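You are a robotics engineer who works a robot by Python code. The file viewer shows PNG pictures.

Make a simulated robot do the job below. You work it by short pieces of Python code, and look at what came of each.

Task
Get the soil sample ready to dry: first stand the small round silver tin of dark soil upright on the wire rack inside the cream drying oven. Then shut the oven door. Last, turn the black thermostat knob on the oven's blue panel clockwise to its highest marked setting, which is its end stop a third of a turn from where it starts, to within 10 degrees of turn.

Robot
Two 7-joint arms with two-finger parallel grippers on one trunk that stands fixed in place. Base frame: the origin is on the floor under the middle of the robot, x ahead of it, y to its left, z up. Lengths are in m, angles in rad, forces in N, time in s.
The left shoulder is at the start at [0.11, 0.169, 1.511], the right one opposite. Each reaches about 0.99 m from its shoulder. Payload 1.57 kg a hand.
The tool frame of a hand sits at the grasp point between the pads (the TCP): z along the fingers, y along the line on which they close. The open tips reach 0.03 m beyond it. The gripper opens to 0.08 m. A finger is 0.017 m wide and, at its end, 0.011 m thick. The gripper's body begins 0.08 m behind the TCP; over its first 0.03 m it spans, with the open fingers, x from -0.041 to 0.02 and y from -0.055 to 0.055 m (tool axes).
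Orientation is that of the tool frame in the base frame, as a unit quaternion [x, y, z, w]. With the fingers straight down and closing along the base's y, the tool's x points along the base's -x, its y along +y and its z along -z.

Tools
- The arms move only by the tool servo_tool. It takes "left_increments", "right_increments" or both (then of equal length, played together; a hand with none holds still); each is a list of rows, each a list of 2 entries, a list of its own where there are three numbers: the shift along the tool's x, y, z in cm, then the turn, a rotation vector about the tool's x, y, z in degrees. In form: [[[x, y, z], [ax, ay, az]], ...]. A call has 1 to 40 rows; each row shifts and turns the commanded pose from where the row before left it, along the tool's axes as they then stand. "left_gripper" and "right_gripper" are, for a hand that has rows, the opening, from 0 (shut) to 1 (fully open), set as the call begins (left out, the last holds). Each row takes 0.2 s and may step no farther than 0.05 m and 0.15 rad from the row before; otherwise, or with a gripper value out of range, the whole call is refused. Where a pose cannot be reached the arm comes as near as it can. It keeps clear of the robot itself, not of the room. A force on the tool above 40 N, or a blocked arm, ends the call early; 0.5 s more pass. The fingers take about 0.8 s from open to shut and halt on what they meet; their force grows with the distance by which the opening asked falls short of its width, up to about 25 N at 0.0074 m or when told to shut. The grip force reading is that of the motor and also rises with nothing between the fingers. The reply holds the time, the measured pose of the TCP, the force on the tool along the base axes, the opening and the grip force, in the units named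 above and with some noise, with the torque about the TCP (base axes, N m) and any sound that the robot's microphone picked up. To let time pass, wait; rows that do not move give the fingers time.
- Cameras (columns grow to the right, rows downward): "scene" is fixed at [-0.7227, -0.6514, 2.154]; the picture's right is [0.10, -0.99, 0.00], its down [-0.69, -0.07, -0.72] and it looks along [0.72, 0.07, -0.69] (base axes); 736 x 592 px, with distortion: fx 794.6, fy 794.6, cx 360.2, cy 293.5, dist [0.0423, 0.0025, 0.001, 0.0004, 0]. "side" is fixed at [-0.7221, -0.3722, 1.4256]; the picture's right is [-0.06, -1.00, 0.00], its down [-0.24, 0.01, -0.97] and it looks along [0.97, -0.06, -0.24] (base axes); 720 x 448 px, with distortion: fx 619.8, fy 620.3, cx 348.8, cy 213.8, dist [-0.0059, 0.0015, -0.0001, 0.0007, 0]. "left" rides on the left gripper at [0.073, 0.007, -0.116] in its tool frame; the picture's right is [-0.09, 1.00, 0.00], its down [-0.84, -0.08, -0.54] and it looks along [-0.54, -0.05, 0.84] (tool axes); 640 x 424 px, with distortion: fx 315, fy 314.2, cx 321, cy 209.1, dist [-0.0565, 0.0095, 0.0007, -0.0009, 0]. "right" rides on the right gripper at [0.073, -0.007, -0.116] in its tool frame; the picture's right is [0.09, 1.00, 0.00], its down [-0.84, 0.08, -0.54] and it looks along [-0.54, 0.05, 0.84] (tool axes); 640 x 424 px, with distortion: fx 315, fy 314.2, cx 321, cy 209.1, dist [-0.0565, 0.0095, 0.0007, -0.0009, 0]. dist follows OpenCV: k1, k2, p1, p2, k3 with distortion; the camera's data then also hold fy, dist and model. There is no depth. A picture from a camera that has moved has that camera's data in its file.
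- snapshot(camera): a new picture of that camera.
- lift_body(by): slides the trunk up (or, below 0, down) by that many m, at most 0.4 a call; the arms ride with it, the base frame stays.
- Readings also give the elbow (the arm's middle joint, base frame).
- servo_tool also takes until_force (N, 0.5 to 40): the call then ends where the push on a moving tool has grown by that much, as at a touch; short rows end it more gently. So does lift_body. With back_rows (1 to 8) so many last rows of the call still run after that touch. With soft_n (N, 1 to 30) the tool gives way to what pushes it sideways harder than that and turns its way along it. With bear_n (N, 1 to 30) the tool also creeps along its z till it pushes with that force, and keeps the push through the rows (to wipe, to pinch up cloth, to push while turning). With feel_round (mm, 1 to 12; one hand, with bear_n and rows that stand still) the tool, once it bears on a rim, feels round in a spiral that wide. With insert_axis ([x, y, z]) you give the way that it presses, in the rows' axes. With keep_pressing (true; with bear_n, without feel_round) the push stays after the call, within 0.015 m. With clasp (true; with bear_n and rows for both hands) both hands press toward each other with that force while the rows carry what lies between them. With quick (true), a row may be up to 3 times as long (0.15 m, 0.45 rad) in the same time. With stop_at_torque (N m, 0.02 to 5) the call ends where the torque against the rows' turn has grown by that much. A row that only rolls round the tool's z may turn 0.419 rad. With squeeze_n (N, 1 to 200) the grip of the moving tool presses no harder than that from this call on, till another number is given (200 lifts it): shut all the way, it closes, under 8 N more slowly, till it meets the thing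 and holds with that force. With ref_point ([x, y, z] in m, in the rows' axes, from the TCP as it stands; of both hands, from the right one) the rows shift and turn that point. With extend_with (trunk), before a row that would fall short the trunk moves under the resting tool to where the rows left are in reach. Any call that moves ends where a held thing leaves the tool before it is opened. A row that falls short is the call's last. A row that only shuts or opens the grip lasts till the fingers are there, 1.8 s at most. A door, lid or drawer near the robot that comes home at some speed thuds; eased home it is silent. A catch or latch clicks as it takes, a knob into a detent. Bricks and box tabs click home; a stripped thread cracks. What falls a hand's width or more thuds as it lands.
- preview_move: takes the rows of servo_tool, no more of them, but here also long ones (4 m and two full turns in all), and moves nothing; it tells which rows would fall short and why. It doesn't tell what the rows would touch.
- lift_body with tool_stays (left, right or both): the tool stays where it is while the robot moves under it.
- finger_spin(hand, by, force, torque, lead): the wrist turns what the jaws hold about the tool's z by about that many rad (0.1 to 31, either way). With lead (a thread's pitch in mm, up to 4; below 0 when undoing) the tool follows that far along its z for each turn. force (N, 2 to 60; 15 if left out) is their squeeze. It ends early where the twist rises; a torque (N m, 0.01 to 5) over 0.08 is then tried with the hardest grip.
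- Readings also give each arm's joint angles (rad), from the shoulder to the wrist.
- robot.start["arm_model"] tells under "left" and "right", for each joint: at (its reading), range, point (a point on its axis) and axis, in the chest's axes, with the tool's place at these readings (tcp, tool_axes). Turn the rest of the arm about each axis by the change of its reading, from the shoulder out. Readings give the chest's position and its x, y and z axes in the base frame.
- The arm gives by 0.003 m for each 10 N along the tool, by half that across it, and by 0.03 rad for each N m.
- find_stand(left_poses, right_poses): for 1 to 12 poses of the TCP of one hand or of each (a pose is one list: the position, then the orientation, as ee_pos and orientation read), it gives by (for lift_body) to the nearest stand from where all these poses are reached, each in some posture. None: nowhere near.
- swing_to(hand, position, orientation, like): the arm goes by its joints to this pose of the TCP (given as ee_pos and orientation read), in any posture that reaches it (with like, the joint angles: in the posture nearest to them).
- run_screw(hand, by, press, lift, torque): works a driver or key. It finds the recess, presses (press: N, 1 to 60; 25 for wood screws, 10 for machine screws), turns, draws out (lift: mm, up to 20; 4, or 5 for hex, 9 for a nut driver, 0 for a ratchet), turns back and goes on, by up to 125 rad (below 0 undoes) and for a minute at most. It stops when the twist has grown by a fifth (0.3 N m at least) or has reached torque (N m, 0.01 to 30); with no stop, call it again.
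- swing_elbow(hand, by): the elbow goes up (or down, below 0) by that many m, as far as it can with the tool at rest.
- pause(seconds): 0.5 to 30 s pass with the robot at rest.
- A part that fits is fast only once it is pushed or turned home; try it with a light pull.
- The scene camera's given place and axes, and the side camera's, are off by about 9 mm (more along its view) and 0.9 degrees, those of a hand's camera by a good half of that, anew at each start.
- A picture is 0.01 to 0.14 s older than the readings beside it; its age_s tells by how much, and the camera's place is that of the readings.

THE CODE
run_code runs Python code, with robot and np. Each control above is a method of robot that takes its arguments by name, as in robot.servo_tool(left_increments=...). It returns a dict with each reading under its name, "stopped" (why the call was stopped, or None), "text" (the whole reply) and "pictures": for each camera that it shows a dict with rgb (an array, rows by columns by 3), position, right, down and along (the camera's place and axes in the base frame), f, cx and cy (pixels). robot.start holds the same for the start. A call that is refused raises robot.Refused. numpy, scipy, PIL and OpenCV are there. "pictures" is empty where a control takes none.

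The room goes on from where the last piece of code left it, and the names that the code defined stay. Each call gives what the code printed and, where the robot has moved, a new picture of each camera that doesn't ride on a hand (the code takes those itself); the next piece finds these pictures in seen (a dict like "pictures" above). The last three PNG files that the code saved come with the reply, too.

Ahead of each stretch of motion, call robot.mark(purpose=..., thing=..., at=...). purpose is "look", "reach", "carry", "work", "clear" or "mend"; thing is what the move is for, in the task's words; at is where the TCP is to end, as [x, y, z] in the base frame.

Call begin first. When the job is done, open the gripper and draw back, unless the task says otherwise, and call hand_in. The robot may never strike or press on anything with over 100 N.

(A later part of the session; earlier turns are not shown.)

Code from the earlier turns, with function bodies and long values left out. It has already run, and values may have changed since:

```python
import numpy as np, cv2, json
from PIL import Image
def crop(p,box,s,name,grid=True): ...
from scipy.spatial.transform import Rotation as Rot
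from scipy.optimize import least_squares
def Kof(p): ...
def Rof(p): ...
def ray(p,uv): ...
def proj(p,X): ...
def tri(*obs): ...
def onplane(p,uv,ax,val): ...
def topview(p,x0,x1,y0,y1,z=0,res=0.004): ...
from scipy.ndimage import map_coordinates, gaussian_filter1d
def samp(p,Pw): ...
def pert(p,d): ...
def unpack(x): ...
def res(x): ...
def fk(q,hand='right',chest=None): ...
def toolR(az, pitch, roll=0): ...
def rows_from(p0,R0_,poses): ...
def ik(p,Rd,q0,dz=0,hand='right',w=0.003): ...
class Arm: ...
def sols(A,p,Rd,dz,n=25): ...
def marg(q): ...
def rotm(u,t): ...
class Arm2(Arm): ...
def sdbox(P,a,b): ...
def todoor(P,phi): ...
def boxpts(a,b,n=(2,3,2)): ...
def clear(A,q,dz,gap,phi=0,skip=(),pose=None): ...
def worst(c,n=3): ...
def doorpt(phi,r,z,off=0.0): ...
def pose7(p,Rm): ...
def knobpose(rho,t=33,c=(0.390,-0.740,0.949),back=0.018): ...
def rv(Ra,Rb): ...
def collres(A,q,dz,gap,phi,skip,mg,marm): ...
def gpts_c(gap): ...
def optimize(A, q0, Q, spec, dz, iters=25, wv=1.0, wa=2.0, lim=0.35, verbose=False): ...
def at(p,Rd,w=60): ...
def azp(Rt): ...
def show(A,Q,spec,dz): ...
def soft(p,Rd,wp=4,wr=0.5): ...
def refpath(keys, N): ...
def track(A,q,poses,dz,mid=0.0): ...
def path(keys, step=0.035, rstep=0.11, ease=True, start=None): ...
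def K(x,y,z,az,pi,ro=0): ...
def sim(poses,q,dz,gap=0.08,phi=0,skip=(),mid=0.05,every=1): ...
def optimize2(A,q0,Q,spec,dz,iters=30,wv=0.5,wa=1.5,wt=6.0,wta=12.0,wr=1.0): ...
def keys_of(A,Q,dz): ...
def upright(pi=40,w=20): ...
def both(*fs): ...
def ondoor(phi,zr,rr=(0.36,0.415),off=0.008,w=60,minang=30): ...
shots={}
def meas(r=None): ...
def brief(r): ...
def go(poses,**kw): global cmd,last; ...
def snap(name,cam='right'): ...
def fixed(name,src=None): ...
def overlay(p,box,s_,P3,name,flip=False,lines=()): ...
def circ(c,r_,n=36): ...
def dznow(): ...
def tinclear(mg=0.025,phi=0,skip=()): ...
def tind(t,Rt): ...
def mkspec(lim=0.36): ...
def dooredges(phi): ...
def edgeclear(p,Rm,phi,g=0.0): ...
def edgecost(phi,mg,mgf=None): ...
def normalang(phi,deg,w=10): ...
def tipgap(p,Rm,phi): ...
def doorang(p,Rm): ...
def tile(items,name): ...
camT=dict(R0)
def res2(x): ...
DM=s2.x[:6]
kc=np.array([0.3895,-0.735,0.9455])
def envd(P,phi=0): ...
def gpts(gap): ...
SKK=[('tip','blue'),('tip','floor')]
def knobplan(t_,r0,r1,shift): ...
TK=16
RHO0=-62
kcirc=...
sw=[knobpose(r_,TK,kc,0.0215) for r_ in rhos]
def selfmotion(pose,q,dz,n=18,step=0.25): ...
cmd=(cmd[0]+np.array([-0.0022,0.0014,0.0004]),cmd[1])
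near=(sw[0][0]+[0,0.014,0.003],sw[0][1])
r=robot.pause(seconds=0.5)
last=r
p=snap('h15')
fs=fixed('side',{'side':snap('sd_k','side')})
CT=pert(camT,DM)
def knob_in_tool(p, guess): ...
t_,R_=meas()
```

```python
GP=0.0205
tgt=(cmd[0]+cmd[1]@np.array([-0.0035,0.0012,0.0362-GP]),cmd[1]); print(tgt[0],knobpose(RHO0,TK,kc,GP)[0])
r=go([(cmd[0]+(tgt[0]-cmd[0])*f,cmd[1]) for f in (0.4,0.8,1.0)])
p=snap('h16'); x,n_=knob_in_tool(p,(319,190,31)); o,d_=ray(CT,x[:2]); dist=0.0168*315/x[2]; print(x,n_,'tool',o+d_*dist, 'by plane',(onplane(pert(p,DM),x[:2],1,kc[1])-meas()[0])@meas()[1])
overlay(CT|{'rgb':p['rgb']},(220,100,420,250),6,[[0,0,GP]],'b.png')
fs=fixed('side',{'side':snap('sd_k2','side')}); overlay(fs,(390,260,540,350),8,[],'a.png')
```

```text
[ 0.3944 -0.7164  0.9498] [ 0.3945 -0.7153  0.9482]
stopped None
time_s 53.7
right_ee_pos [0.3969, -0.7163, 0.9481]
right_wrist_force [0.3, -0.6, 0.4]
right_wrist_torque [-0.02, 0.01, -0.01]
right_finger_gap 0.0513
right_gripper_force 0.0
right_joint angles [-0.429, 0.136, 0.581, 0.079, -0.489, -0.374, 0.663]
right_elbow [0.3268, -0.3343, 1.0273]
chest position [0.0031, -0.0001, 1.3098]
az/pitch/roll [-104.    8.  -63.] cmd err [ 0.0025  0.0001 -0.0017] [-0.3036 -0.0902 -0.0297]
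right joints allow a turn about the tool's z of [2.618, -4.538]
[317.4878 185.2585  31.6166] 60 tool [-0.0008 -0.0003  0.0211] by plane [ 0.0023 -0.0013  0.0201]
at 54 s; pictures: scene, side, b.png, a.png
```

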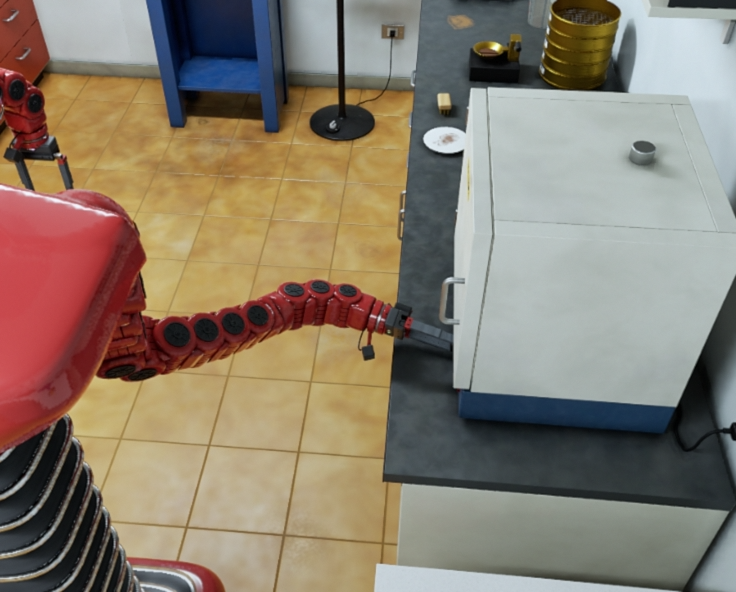

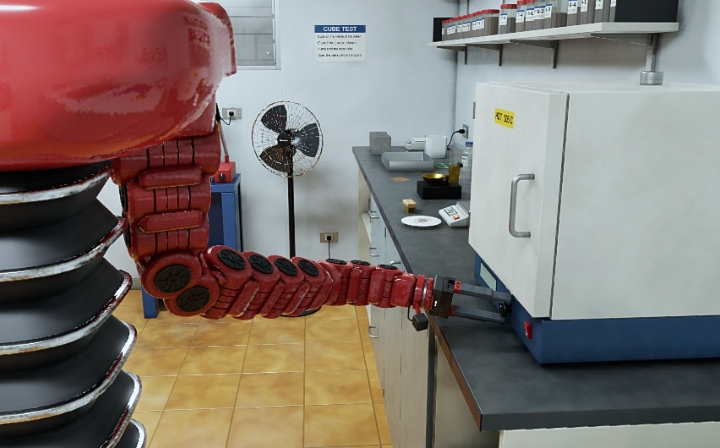

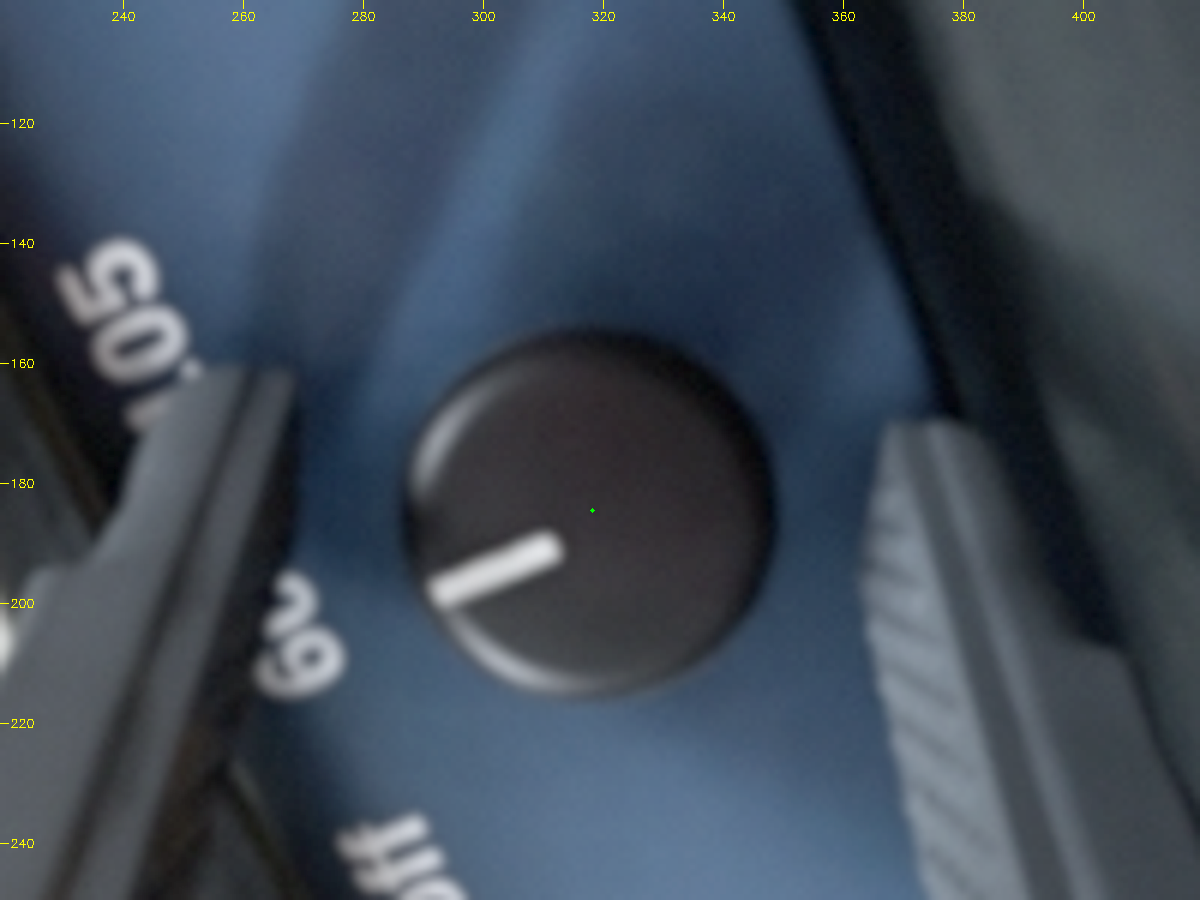

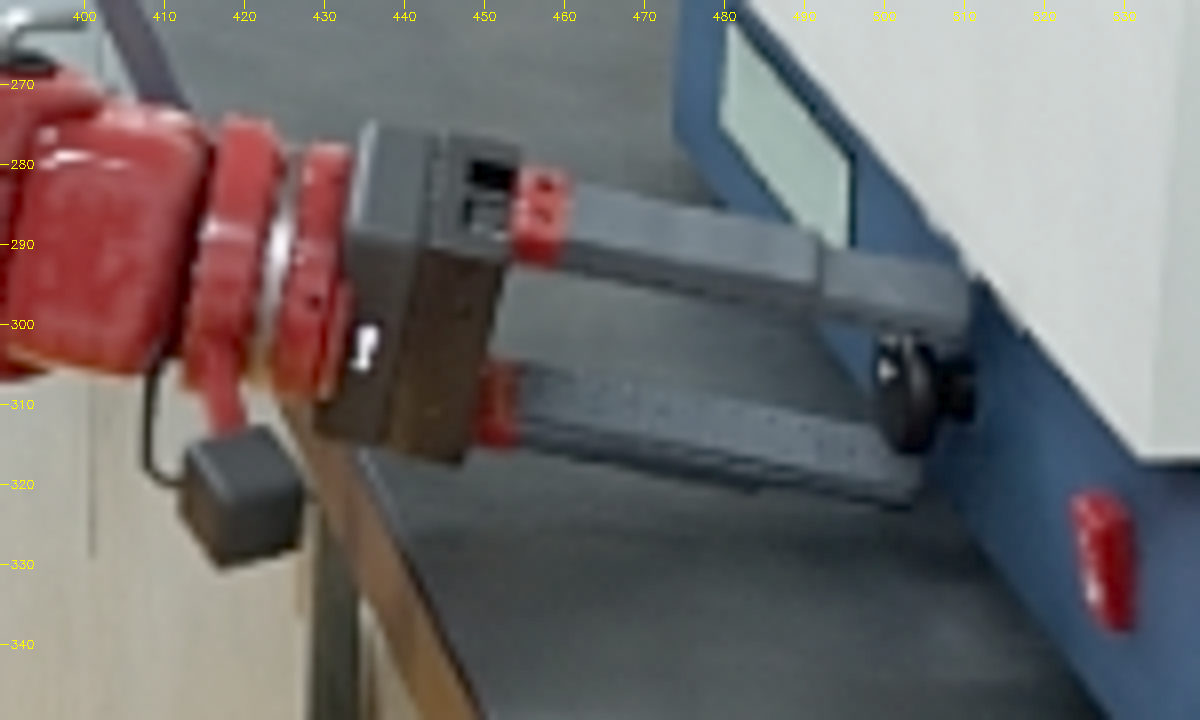

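```python
r=go([cmd],right_gripper=0.0,squeeze_n=20)
p=snap('h17'); overlay(CT|{'rgb':p['rgb']},(220,100,420,250),6,[[0,0,GP]],'b.png')
def turn(pose,degs,gp=np.array([-0.0004,0,0.021])):
    c=pose[0]+pose[1]@gp; out=[]
    for a_ in degs:
        Rm=rotm([0,-1,0],np.radians(a_))@pose[1]; out.append((c-Rm@gp,Rm))
    return out
grip=cmd
print(robot.preview_move(right_increments=rows_from(*cmd,turn(grip,np.arange(6,133,6))))['text'])
```

```text
stopped None
time_s 54.7
right_ee_pos [0.397, -0.7164, 0.9481]
right_wrist_force [-1.3, 0.9, 0.2]
right_wrist_torque [-0.06, -0.01, -0.03]
right_finger_gap 0.0335
right_gripper_force 20.3
right_joint angles [-0.429, 0.138, 0.579, 0.079, -0.49, -0.372, 0.66]
right_elbow [0.3268, -0.3343, 1.0273]
chest position [0.0031, -0.0001, 1.3097]
az/pitch/roll [-104.    8.  -63.] cmd err [ 0.0026 -0.     -0.0017] [-0.2818 -0.0847 -0.1855]
left_mean force [0.09, 0.09, 0.0]
right_mean force [-0.14, -0.01, -0.3]
right joints allow a turn about the tool's z of [2.618, -4.538]
every row is in reach
at 55 s; pictures: scene, side, b.png
```

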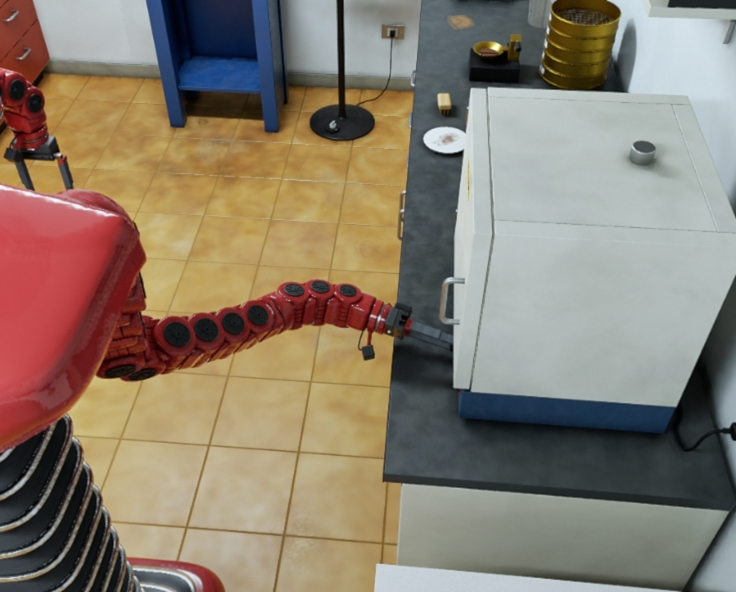

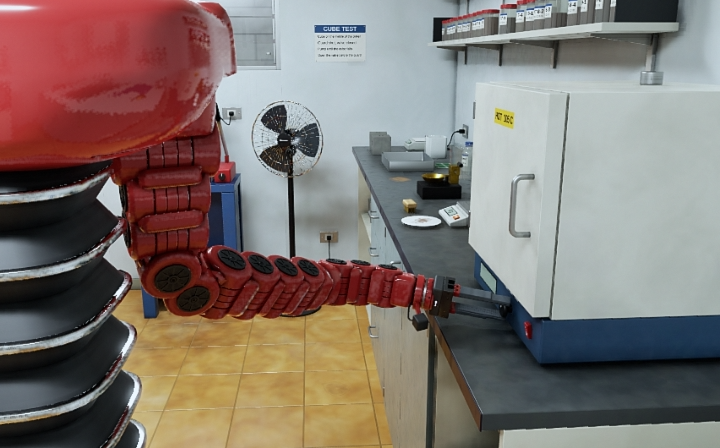

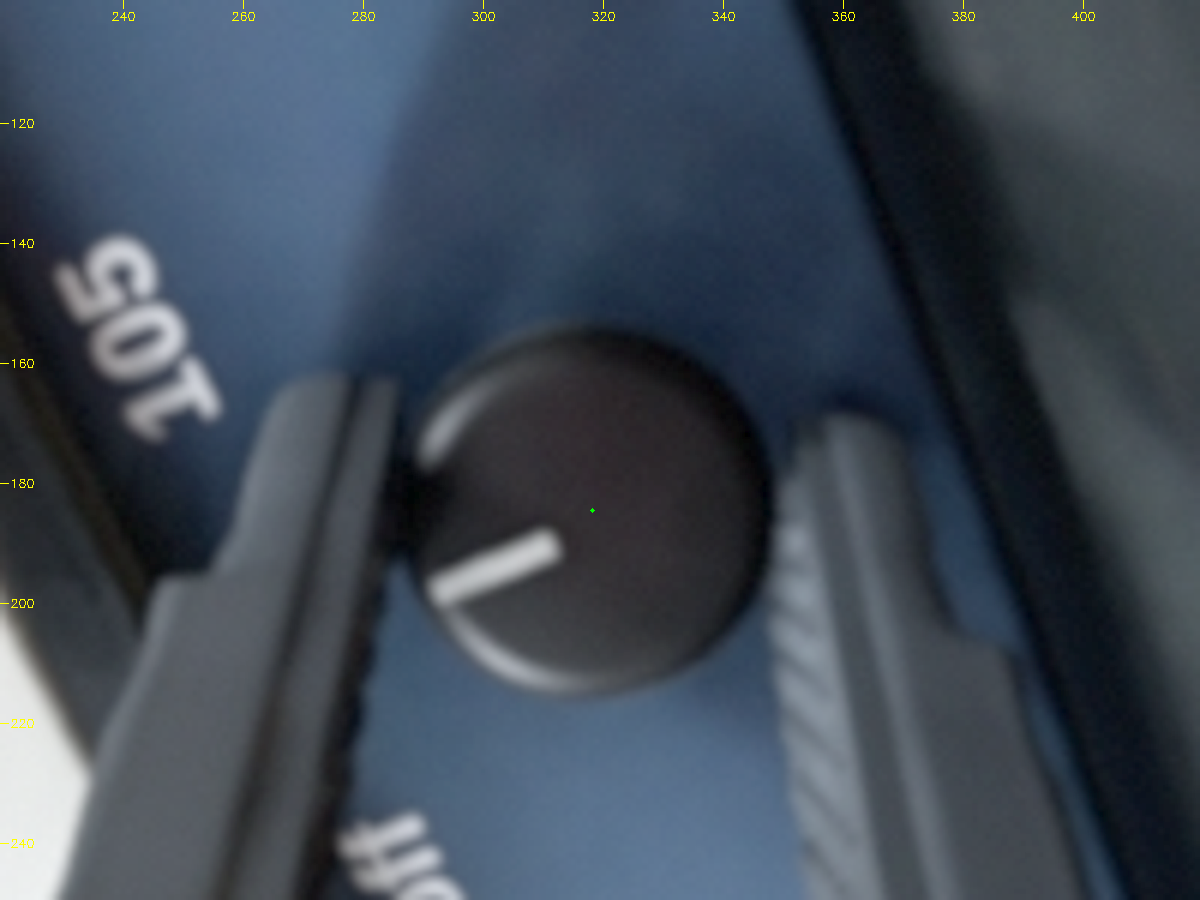

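```python
steps=[2,4]+[5.5]*18+[4.5,3.5,2.5,2,1.5,1.5,1.5,1.5,1.5]
degs=np.cumsum(steps); print(degs)
psT=turn(grip,degs)
R_grip=meas()[1]
robot.mark(purpose='work',thing='black thermostat knob',at=[float(v) for v in psT[-4][0]])
r=go(psT,stop_at_torque=0.3)
print('turned',np.degrees(Rot.from_matrix(meas()[1]@R_grip.T).as_rotvec()))
p=snap('h18'); overlay(CT|{'rgb':p['rgb']},(220,100,420,250),6,[[0,0,GP]],'b.png'); overlay(p,(0,0,640,424),2,[],'a.png')
```

```text
[  2.    6.   11.5  17.   22.5  28.   33.5  39.   44.5  50.   55.5  61.   66.5  72.   77.5  83.   88.5  94.   99.5 105.  109.5 113.  115.5 117.5 119.  120.5
 122.  123.5 125. ]
stopped stopped in row 28 (right hand): the torque grew by the amount asked; the commanded pose is now the measured one
time_s 60.7
right_ee_pos [0.3838, -0.7149, 0.9496]
right_wrist_force [-0.3, 1.3, 1.1]
right_wrist_torque [0.03, -0.02, 0.02]
right_finger_gap 0.0335
right_gripper_force 19.9
right_joint angles [0.707, 0.054, 0.215, 0.41, -0.644, -0.25, 2.086]
right_elbow [0.1868, -0.3417, 0.9537]
chest position [0.0032, 0.0002, 1.3111]
az/pitch/roll [-76.   9.  59.] cmd err [-0.0011  0.0015 -0.0001] [ 1.5817  0.1275 -4.8027]
right joints allow a turn about the tool's z of [3.84, -5.585]
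heard click, click
stopped in row 28 (right hand) the torque grew by the amount asked; the commanded pose is now the measured one
turned [   0.2447 -120.0467   -0.6294]
at 61 s; pictures: scene, side, b.png, a.png
```

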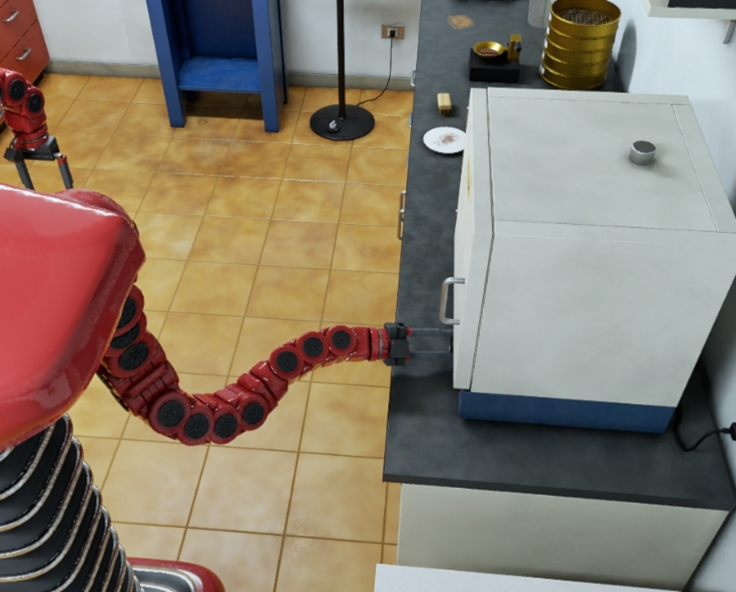

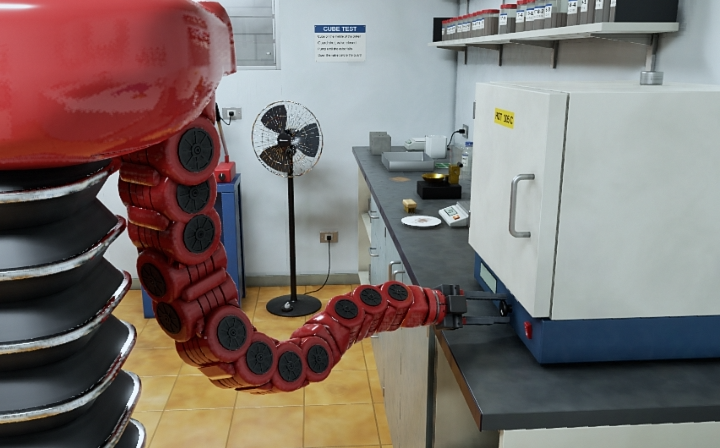

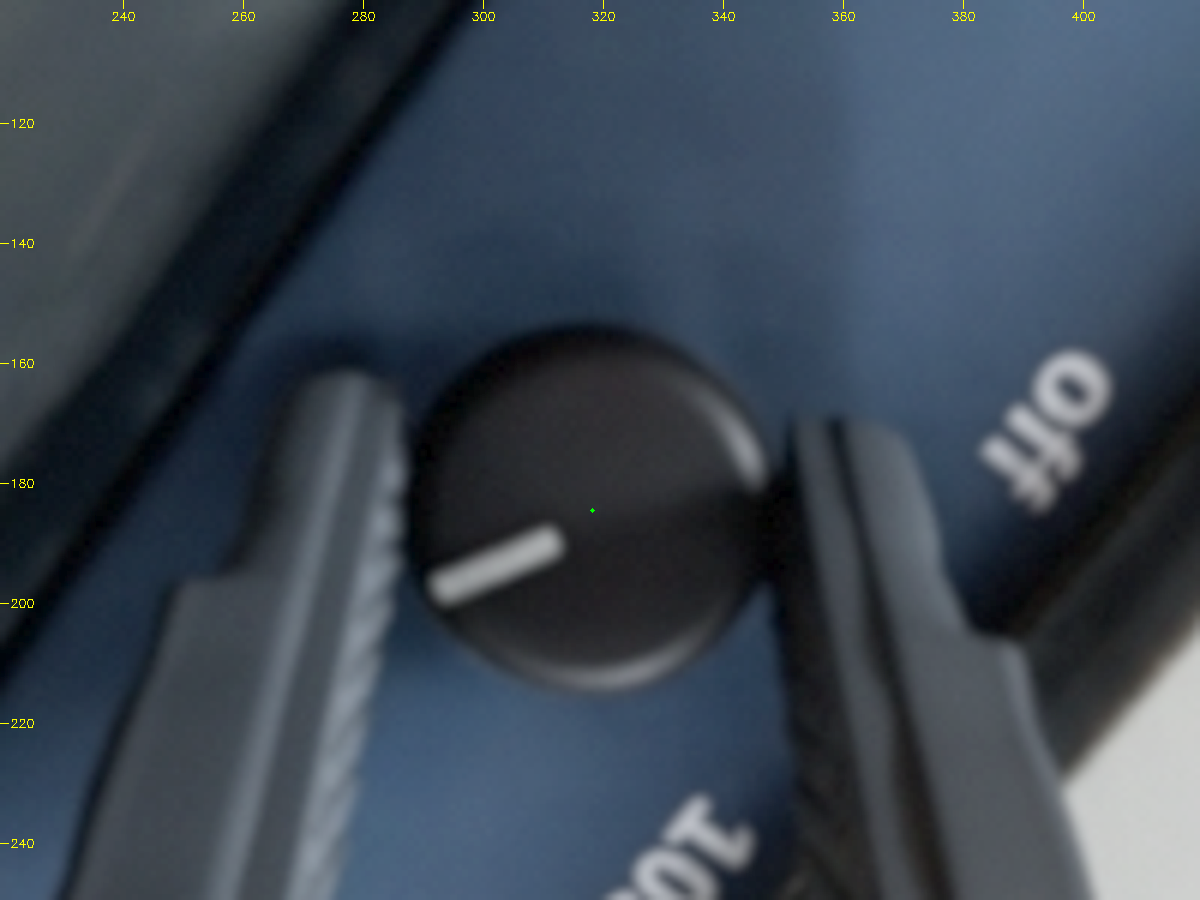

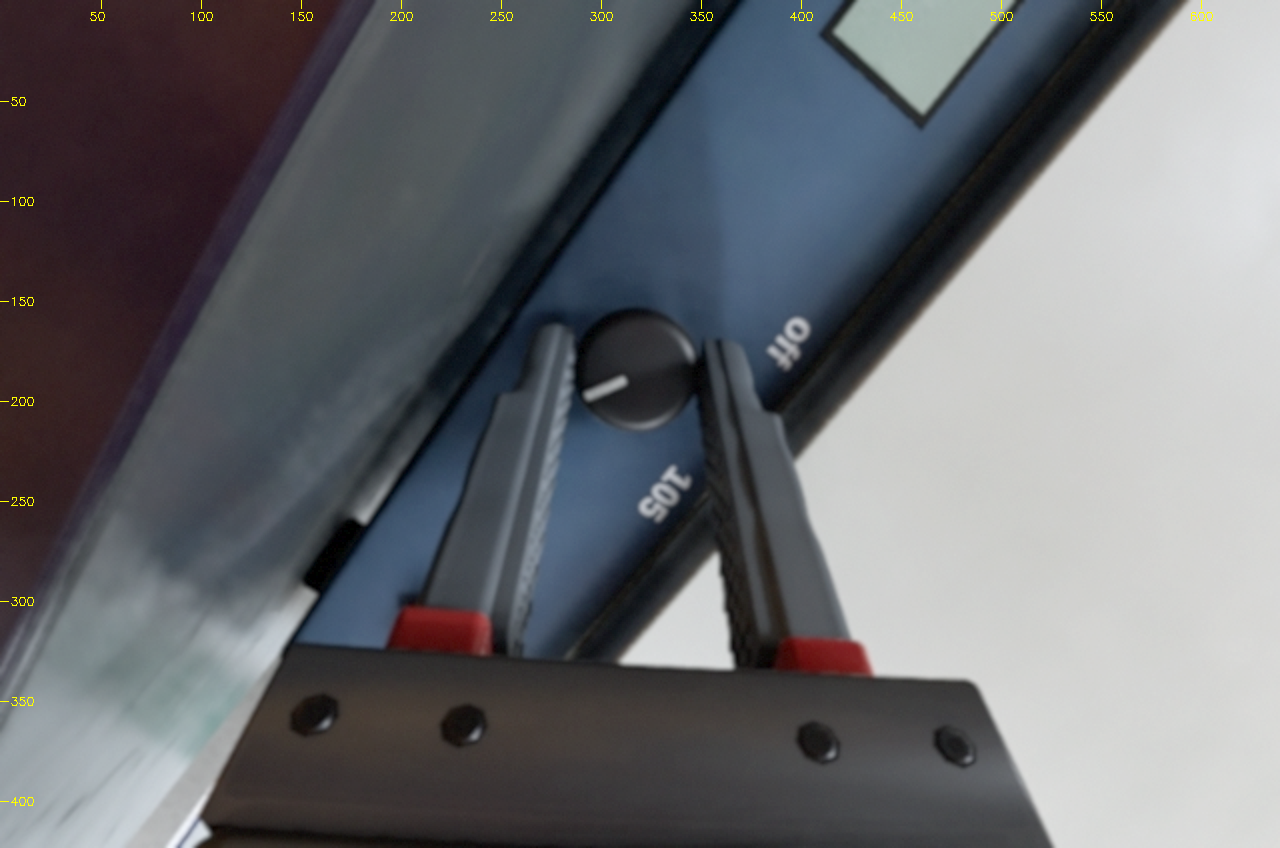

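```python
cmd=meas()
kE=[cmd,(cmd[0]+[0,0.035,0.006],cmd[1]),(cmd[0]+[0.012,0.085,0.022],toolR(-74,18,45)),(cmd[0]+[0.03,0.125,0.035],toolR(-72,26,28))]
psE=path(kE,step=0.025,rstep=0.11)
Qs=sim(psE,last['right_joint angles'],dznow(),gap=0.052,phi=90,skip=SKK)
pv=robot.preview_move(right_increments=rows_from(*cmd,psE))['text']; print(pv)
if 'every row' in pv:
    robot.mark(purpose='clear',thing='black thermostat knob',at=[float(v) for v in psE[-1][0]])
    r=go([cmd],right_gripper=0.65)
    if r['right_finger_gap']>0.045: r=go(psE)
    p=snap('h19'); overlay(p,(0,0,640,424),2,[],'a.png',flip=True)
    # face-on view of the panel
    pc=pert(p,DM); xs=np.arange(0.46,0.25,-0.00025); zs=np.arange(1.01,0.90,-0.00025); Z,X=np.meshgrid(zs,xs,indexing='ij')
    uv=proj(pc,np.stack([X,np.full_like(X,-0.730),Z],-1).reshape(-1,3)).reshape(*X.shape,2).astype(np.float32)
    face=cv2.remap(p['rgb'],uv[...,0],uv[...,1],cv2.INTER_CUBIC); Image.fromarray(face).save('b.png')
```

```text
1 [ 0.384 -0.704  0.951] [-76.   9.  59.] [ 0.71  0.05  0.2   0.42 -0.67 -0.26  2.07] 0.0 [('fin/bench', 0.011), ('tip/bench', 0.011)]
2 [ 0.384 -0.683  0.955] [-76.   9.  59.] [ 0.7   0.03  0.18  0.45 -0.69 -0.28  2.05] 0.0 [('fin/bench', 0.015), ('tip/bench', 0.015)]
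3 [ 0.386 -0.66   0.961] [-76.  11.  56.] [ 0.69  0.01  0.18  0.49 -0.61 -0.31  1.89] 0.0 [('arm/trunk', 0.012), ('tip/bench', 0.021)]
4 [ 0.391 -0.645  0.966] [-75.  14.  51.] [ 0.69  0.01  0.18  0.51 -0.51 -0.36  1.71] 0.0 [('arm/trunk', 0.01), ('tip/bench', 0.027)]
5 [ 0.395 -0.632  0.971] [-74.  18.  46.] [ 0.68  0.01  0.19  0.54 -0.44 -0.39  1.56] 0.0 [('arm/trunk', 0.009), ('tip/bench', 0.032)]
6 [ 0.4   -0.619  0.975] [-73.  20.  41.] [ 0.67  0.01  0.19  0.56 -0.38 -0.43  1.42] 0.0 [('arm/trunk', 0.01), ('tip/bench', 0.037)]
7 [ 0.405 -0.605  0.98 ] [-73.  23.  35.] [ 0.66  0.01  0.19  0.58 -0.35 -0.47  1.3 ] 0.0 [('arm/trunk', 0.011), ('tip/bench', 0.043)]
8 [ 0.411 -0.595  0.983] [-72.  25.  30.] [ 0.65  0.01  0.19  0.59 -0.32 -0.49  1.2 ] 0.0 [('arm/trunk', 0.013), ('tip/bench', 0.048)]
9 [ 0.414 -0.59   0.985] [-72.  26.  28.] [ 0.64  0.02  0.19  0.59 -0.32 -0.51  1.14] 0.0 [('arm/trunk', 0.014), ('tip/bench', 0.05)]
every row is in reach
stopped None
time_s 61.2
right_ee_pos [0.3844, -0.7157, 0.9482]
right_wrist_force [0.2, 0.4, 0.4]
right_wrist_torque [0.02, 0.02, -0.03]
right_finger_gap 0.0526
right_gripper_force 0.1
right_joint angles [0.707, 0.054, 0.216, 0.41, -0.644, -0.25, 2.086]
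right_elbow [0.1868, -0.3417, 0.9537]
chest position [0.0035, -0.0013, 1.3107]
az/pitch/roll [-76.   9.  59.] cmd err [ 0.0006 -0.0008 -0.0014] [ 0.0218 -0.0065 -0.1543]
left_mean force [-0.33, -0.11, -0.45]
right_mean force [0.15, 0.56, 0.23]
right joints allow a turn about the tool's z of [3.84, -5.585]
stopped None
time_s 63.4
right_ee_pos [0.4152, -0.5896, 0.9828]
right_wrist_force [-0.6, 0.8, 0.2]
right_wrist_torque [0.02, 0.02, 0.0]
right_finger_gap 0.0526
right_gripper_force 0.1
right_joint angles [0.625, 0.005, 0.393, 0.592, -0.061, -0.52, 1.449]
right_elbow [0.1681, -0.3389, 1.016]
chest position [0.0033, -0.0004, 1.3187]
az/pitch/roll [-72.  26.  28.] cmd err [ 0.0014  0.0003 -0.0018] [ 0.0371 -0.3259  0.1338]
right joints allow a turn about the tool's z of [2.793, -4.712]
at 63 s; pictures: scene, side, a.png, b.png
```

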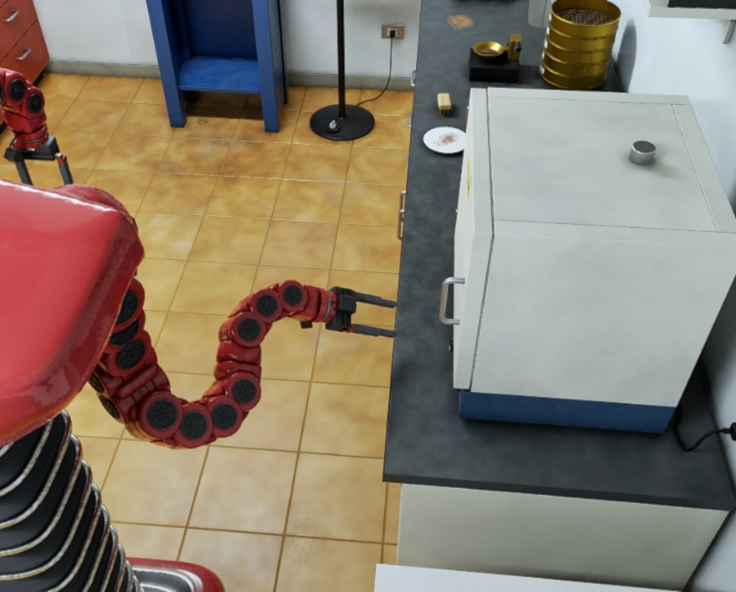

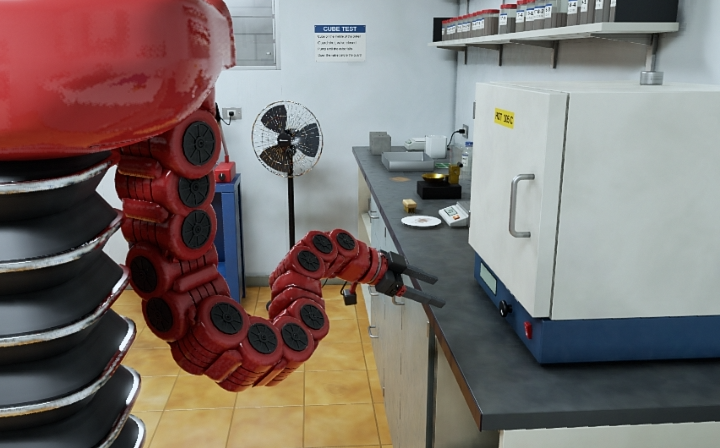

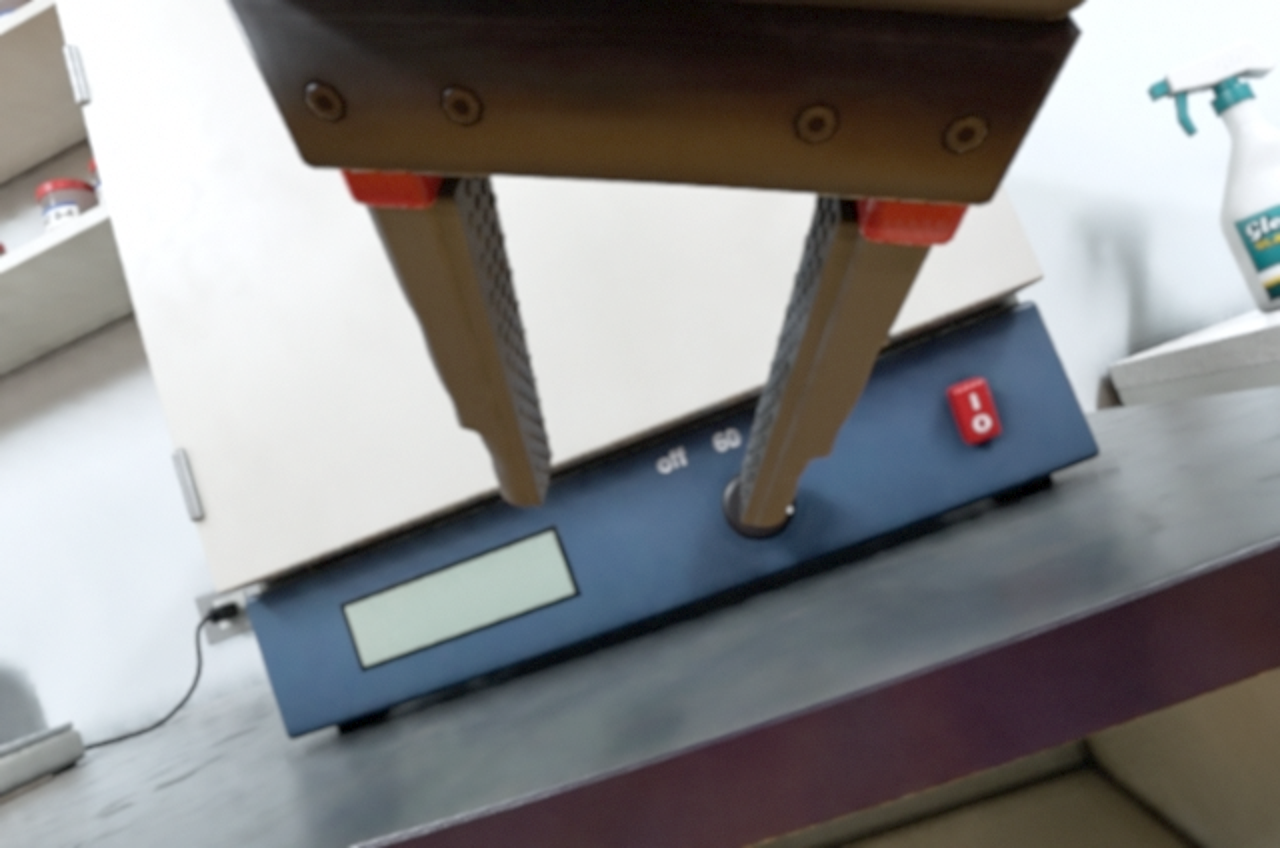

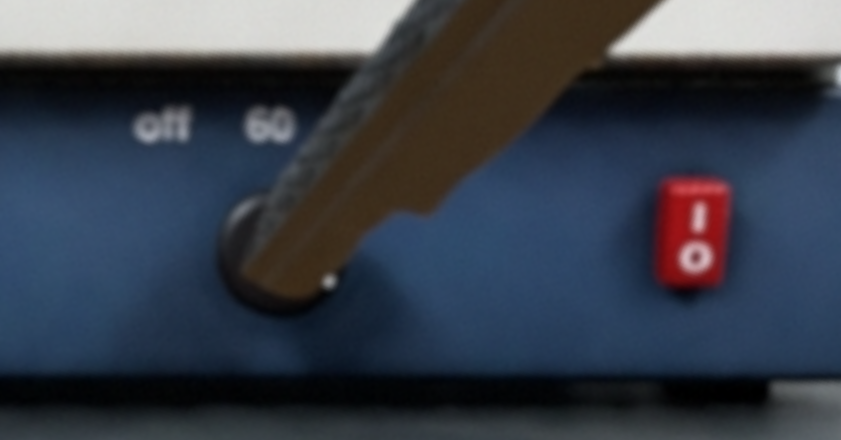

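Request:
hand_in()

```text
Handed in.
```

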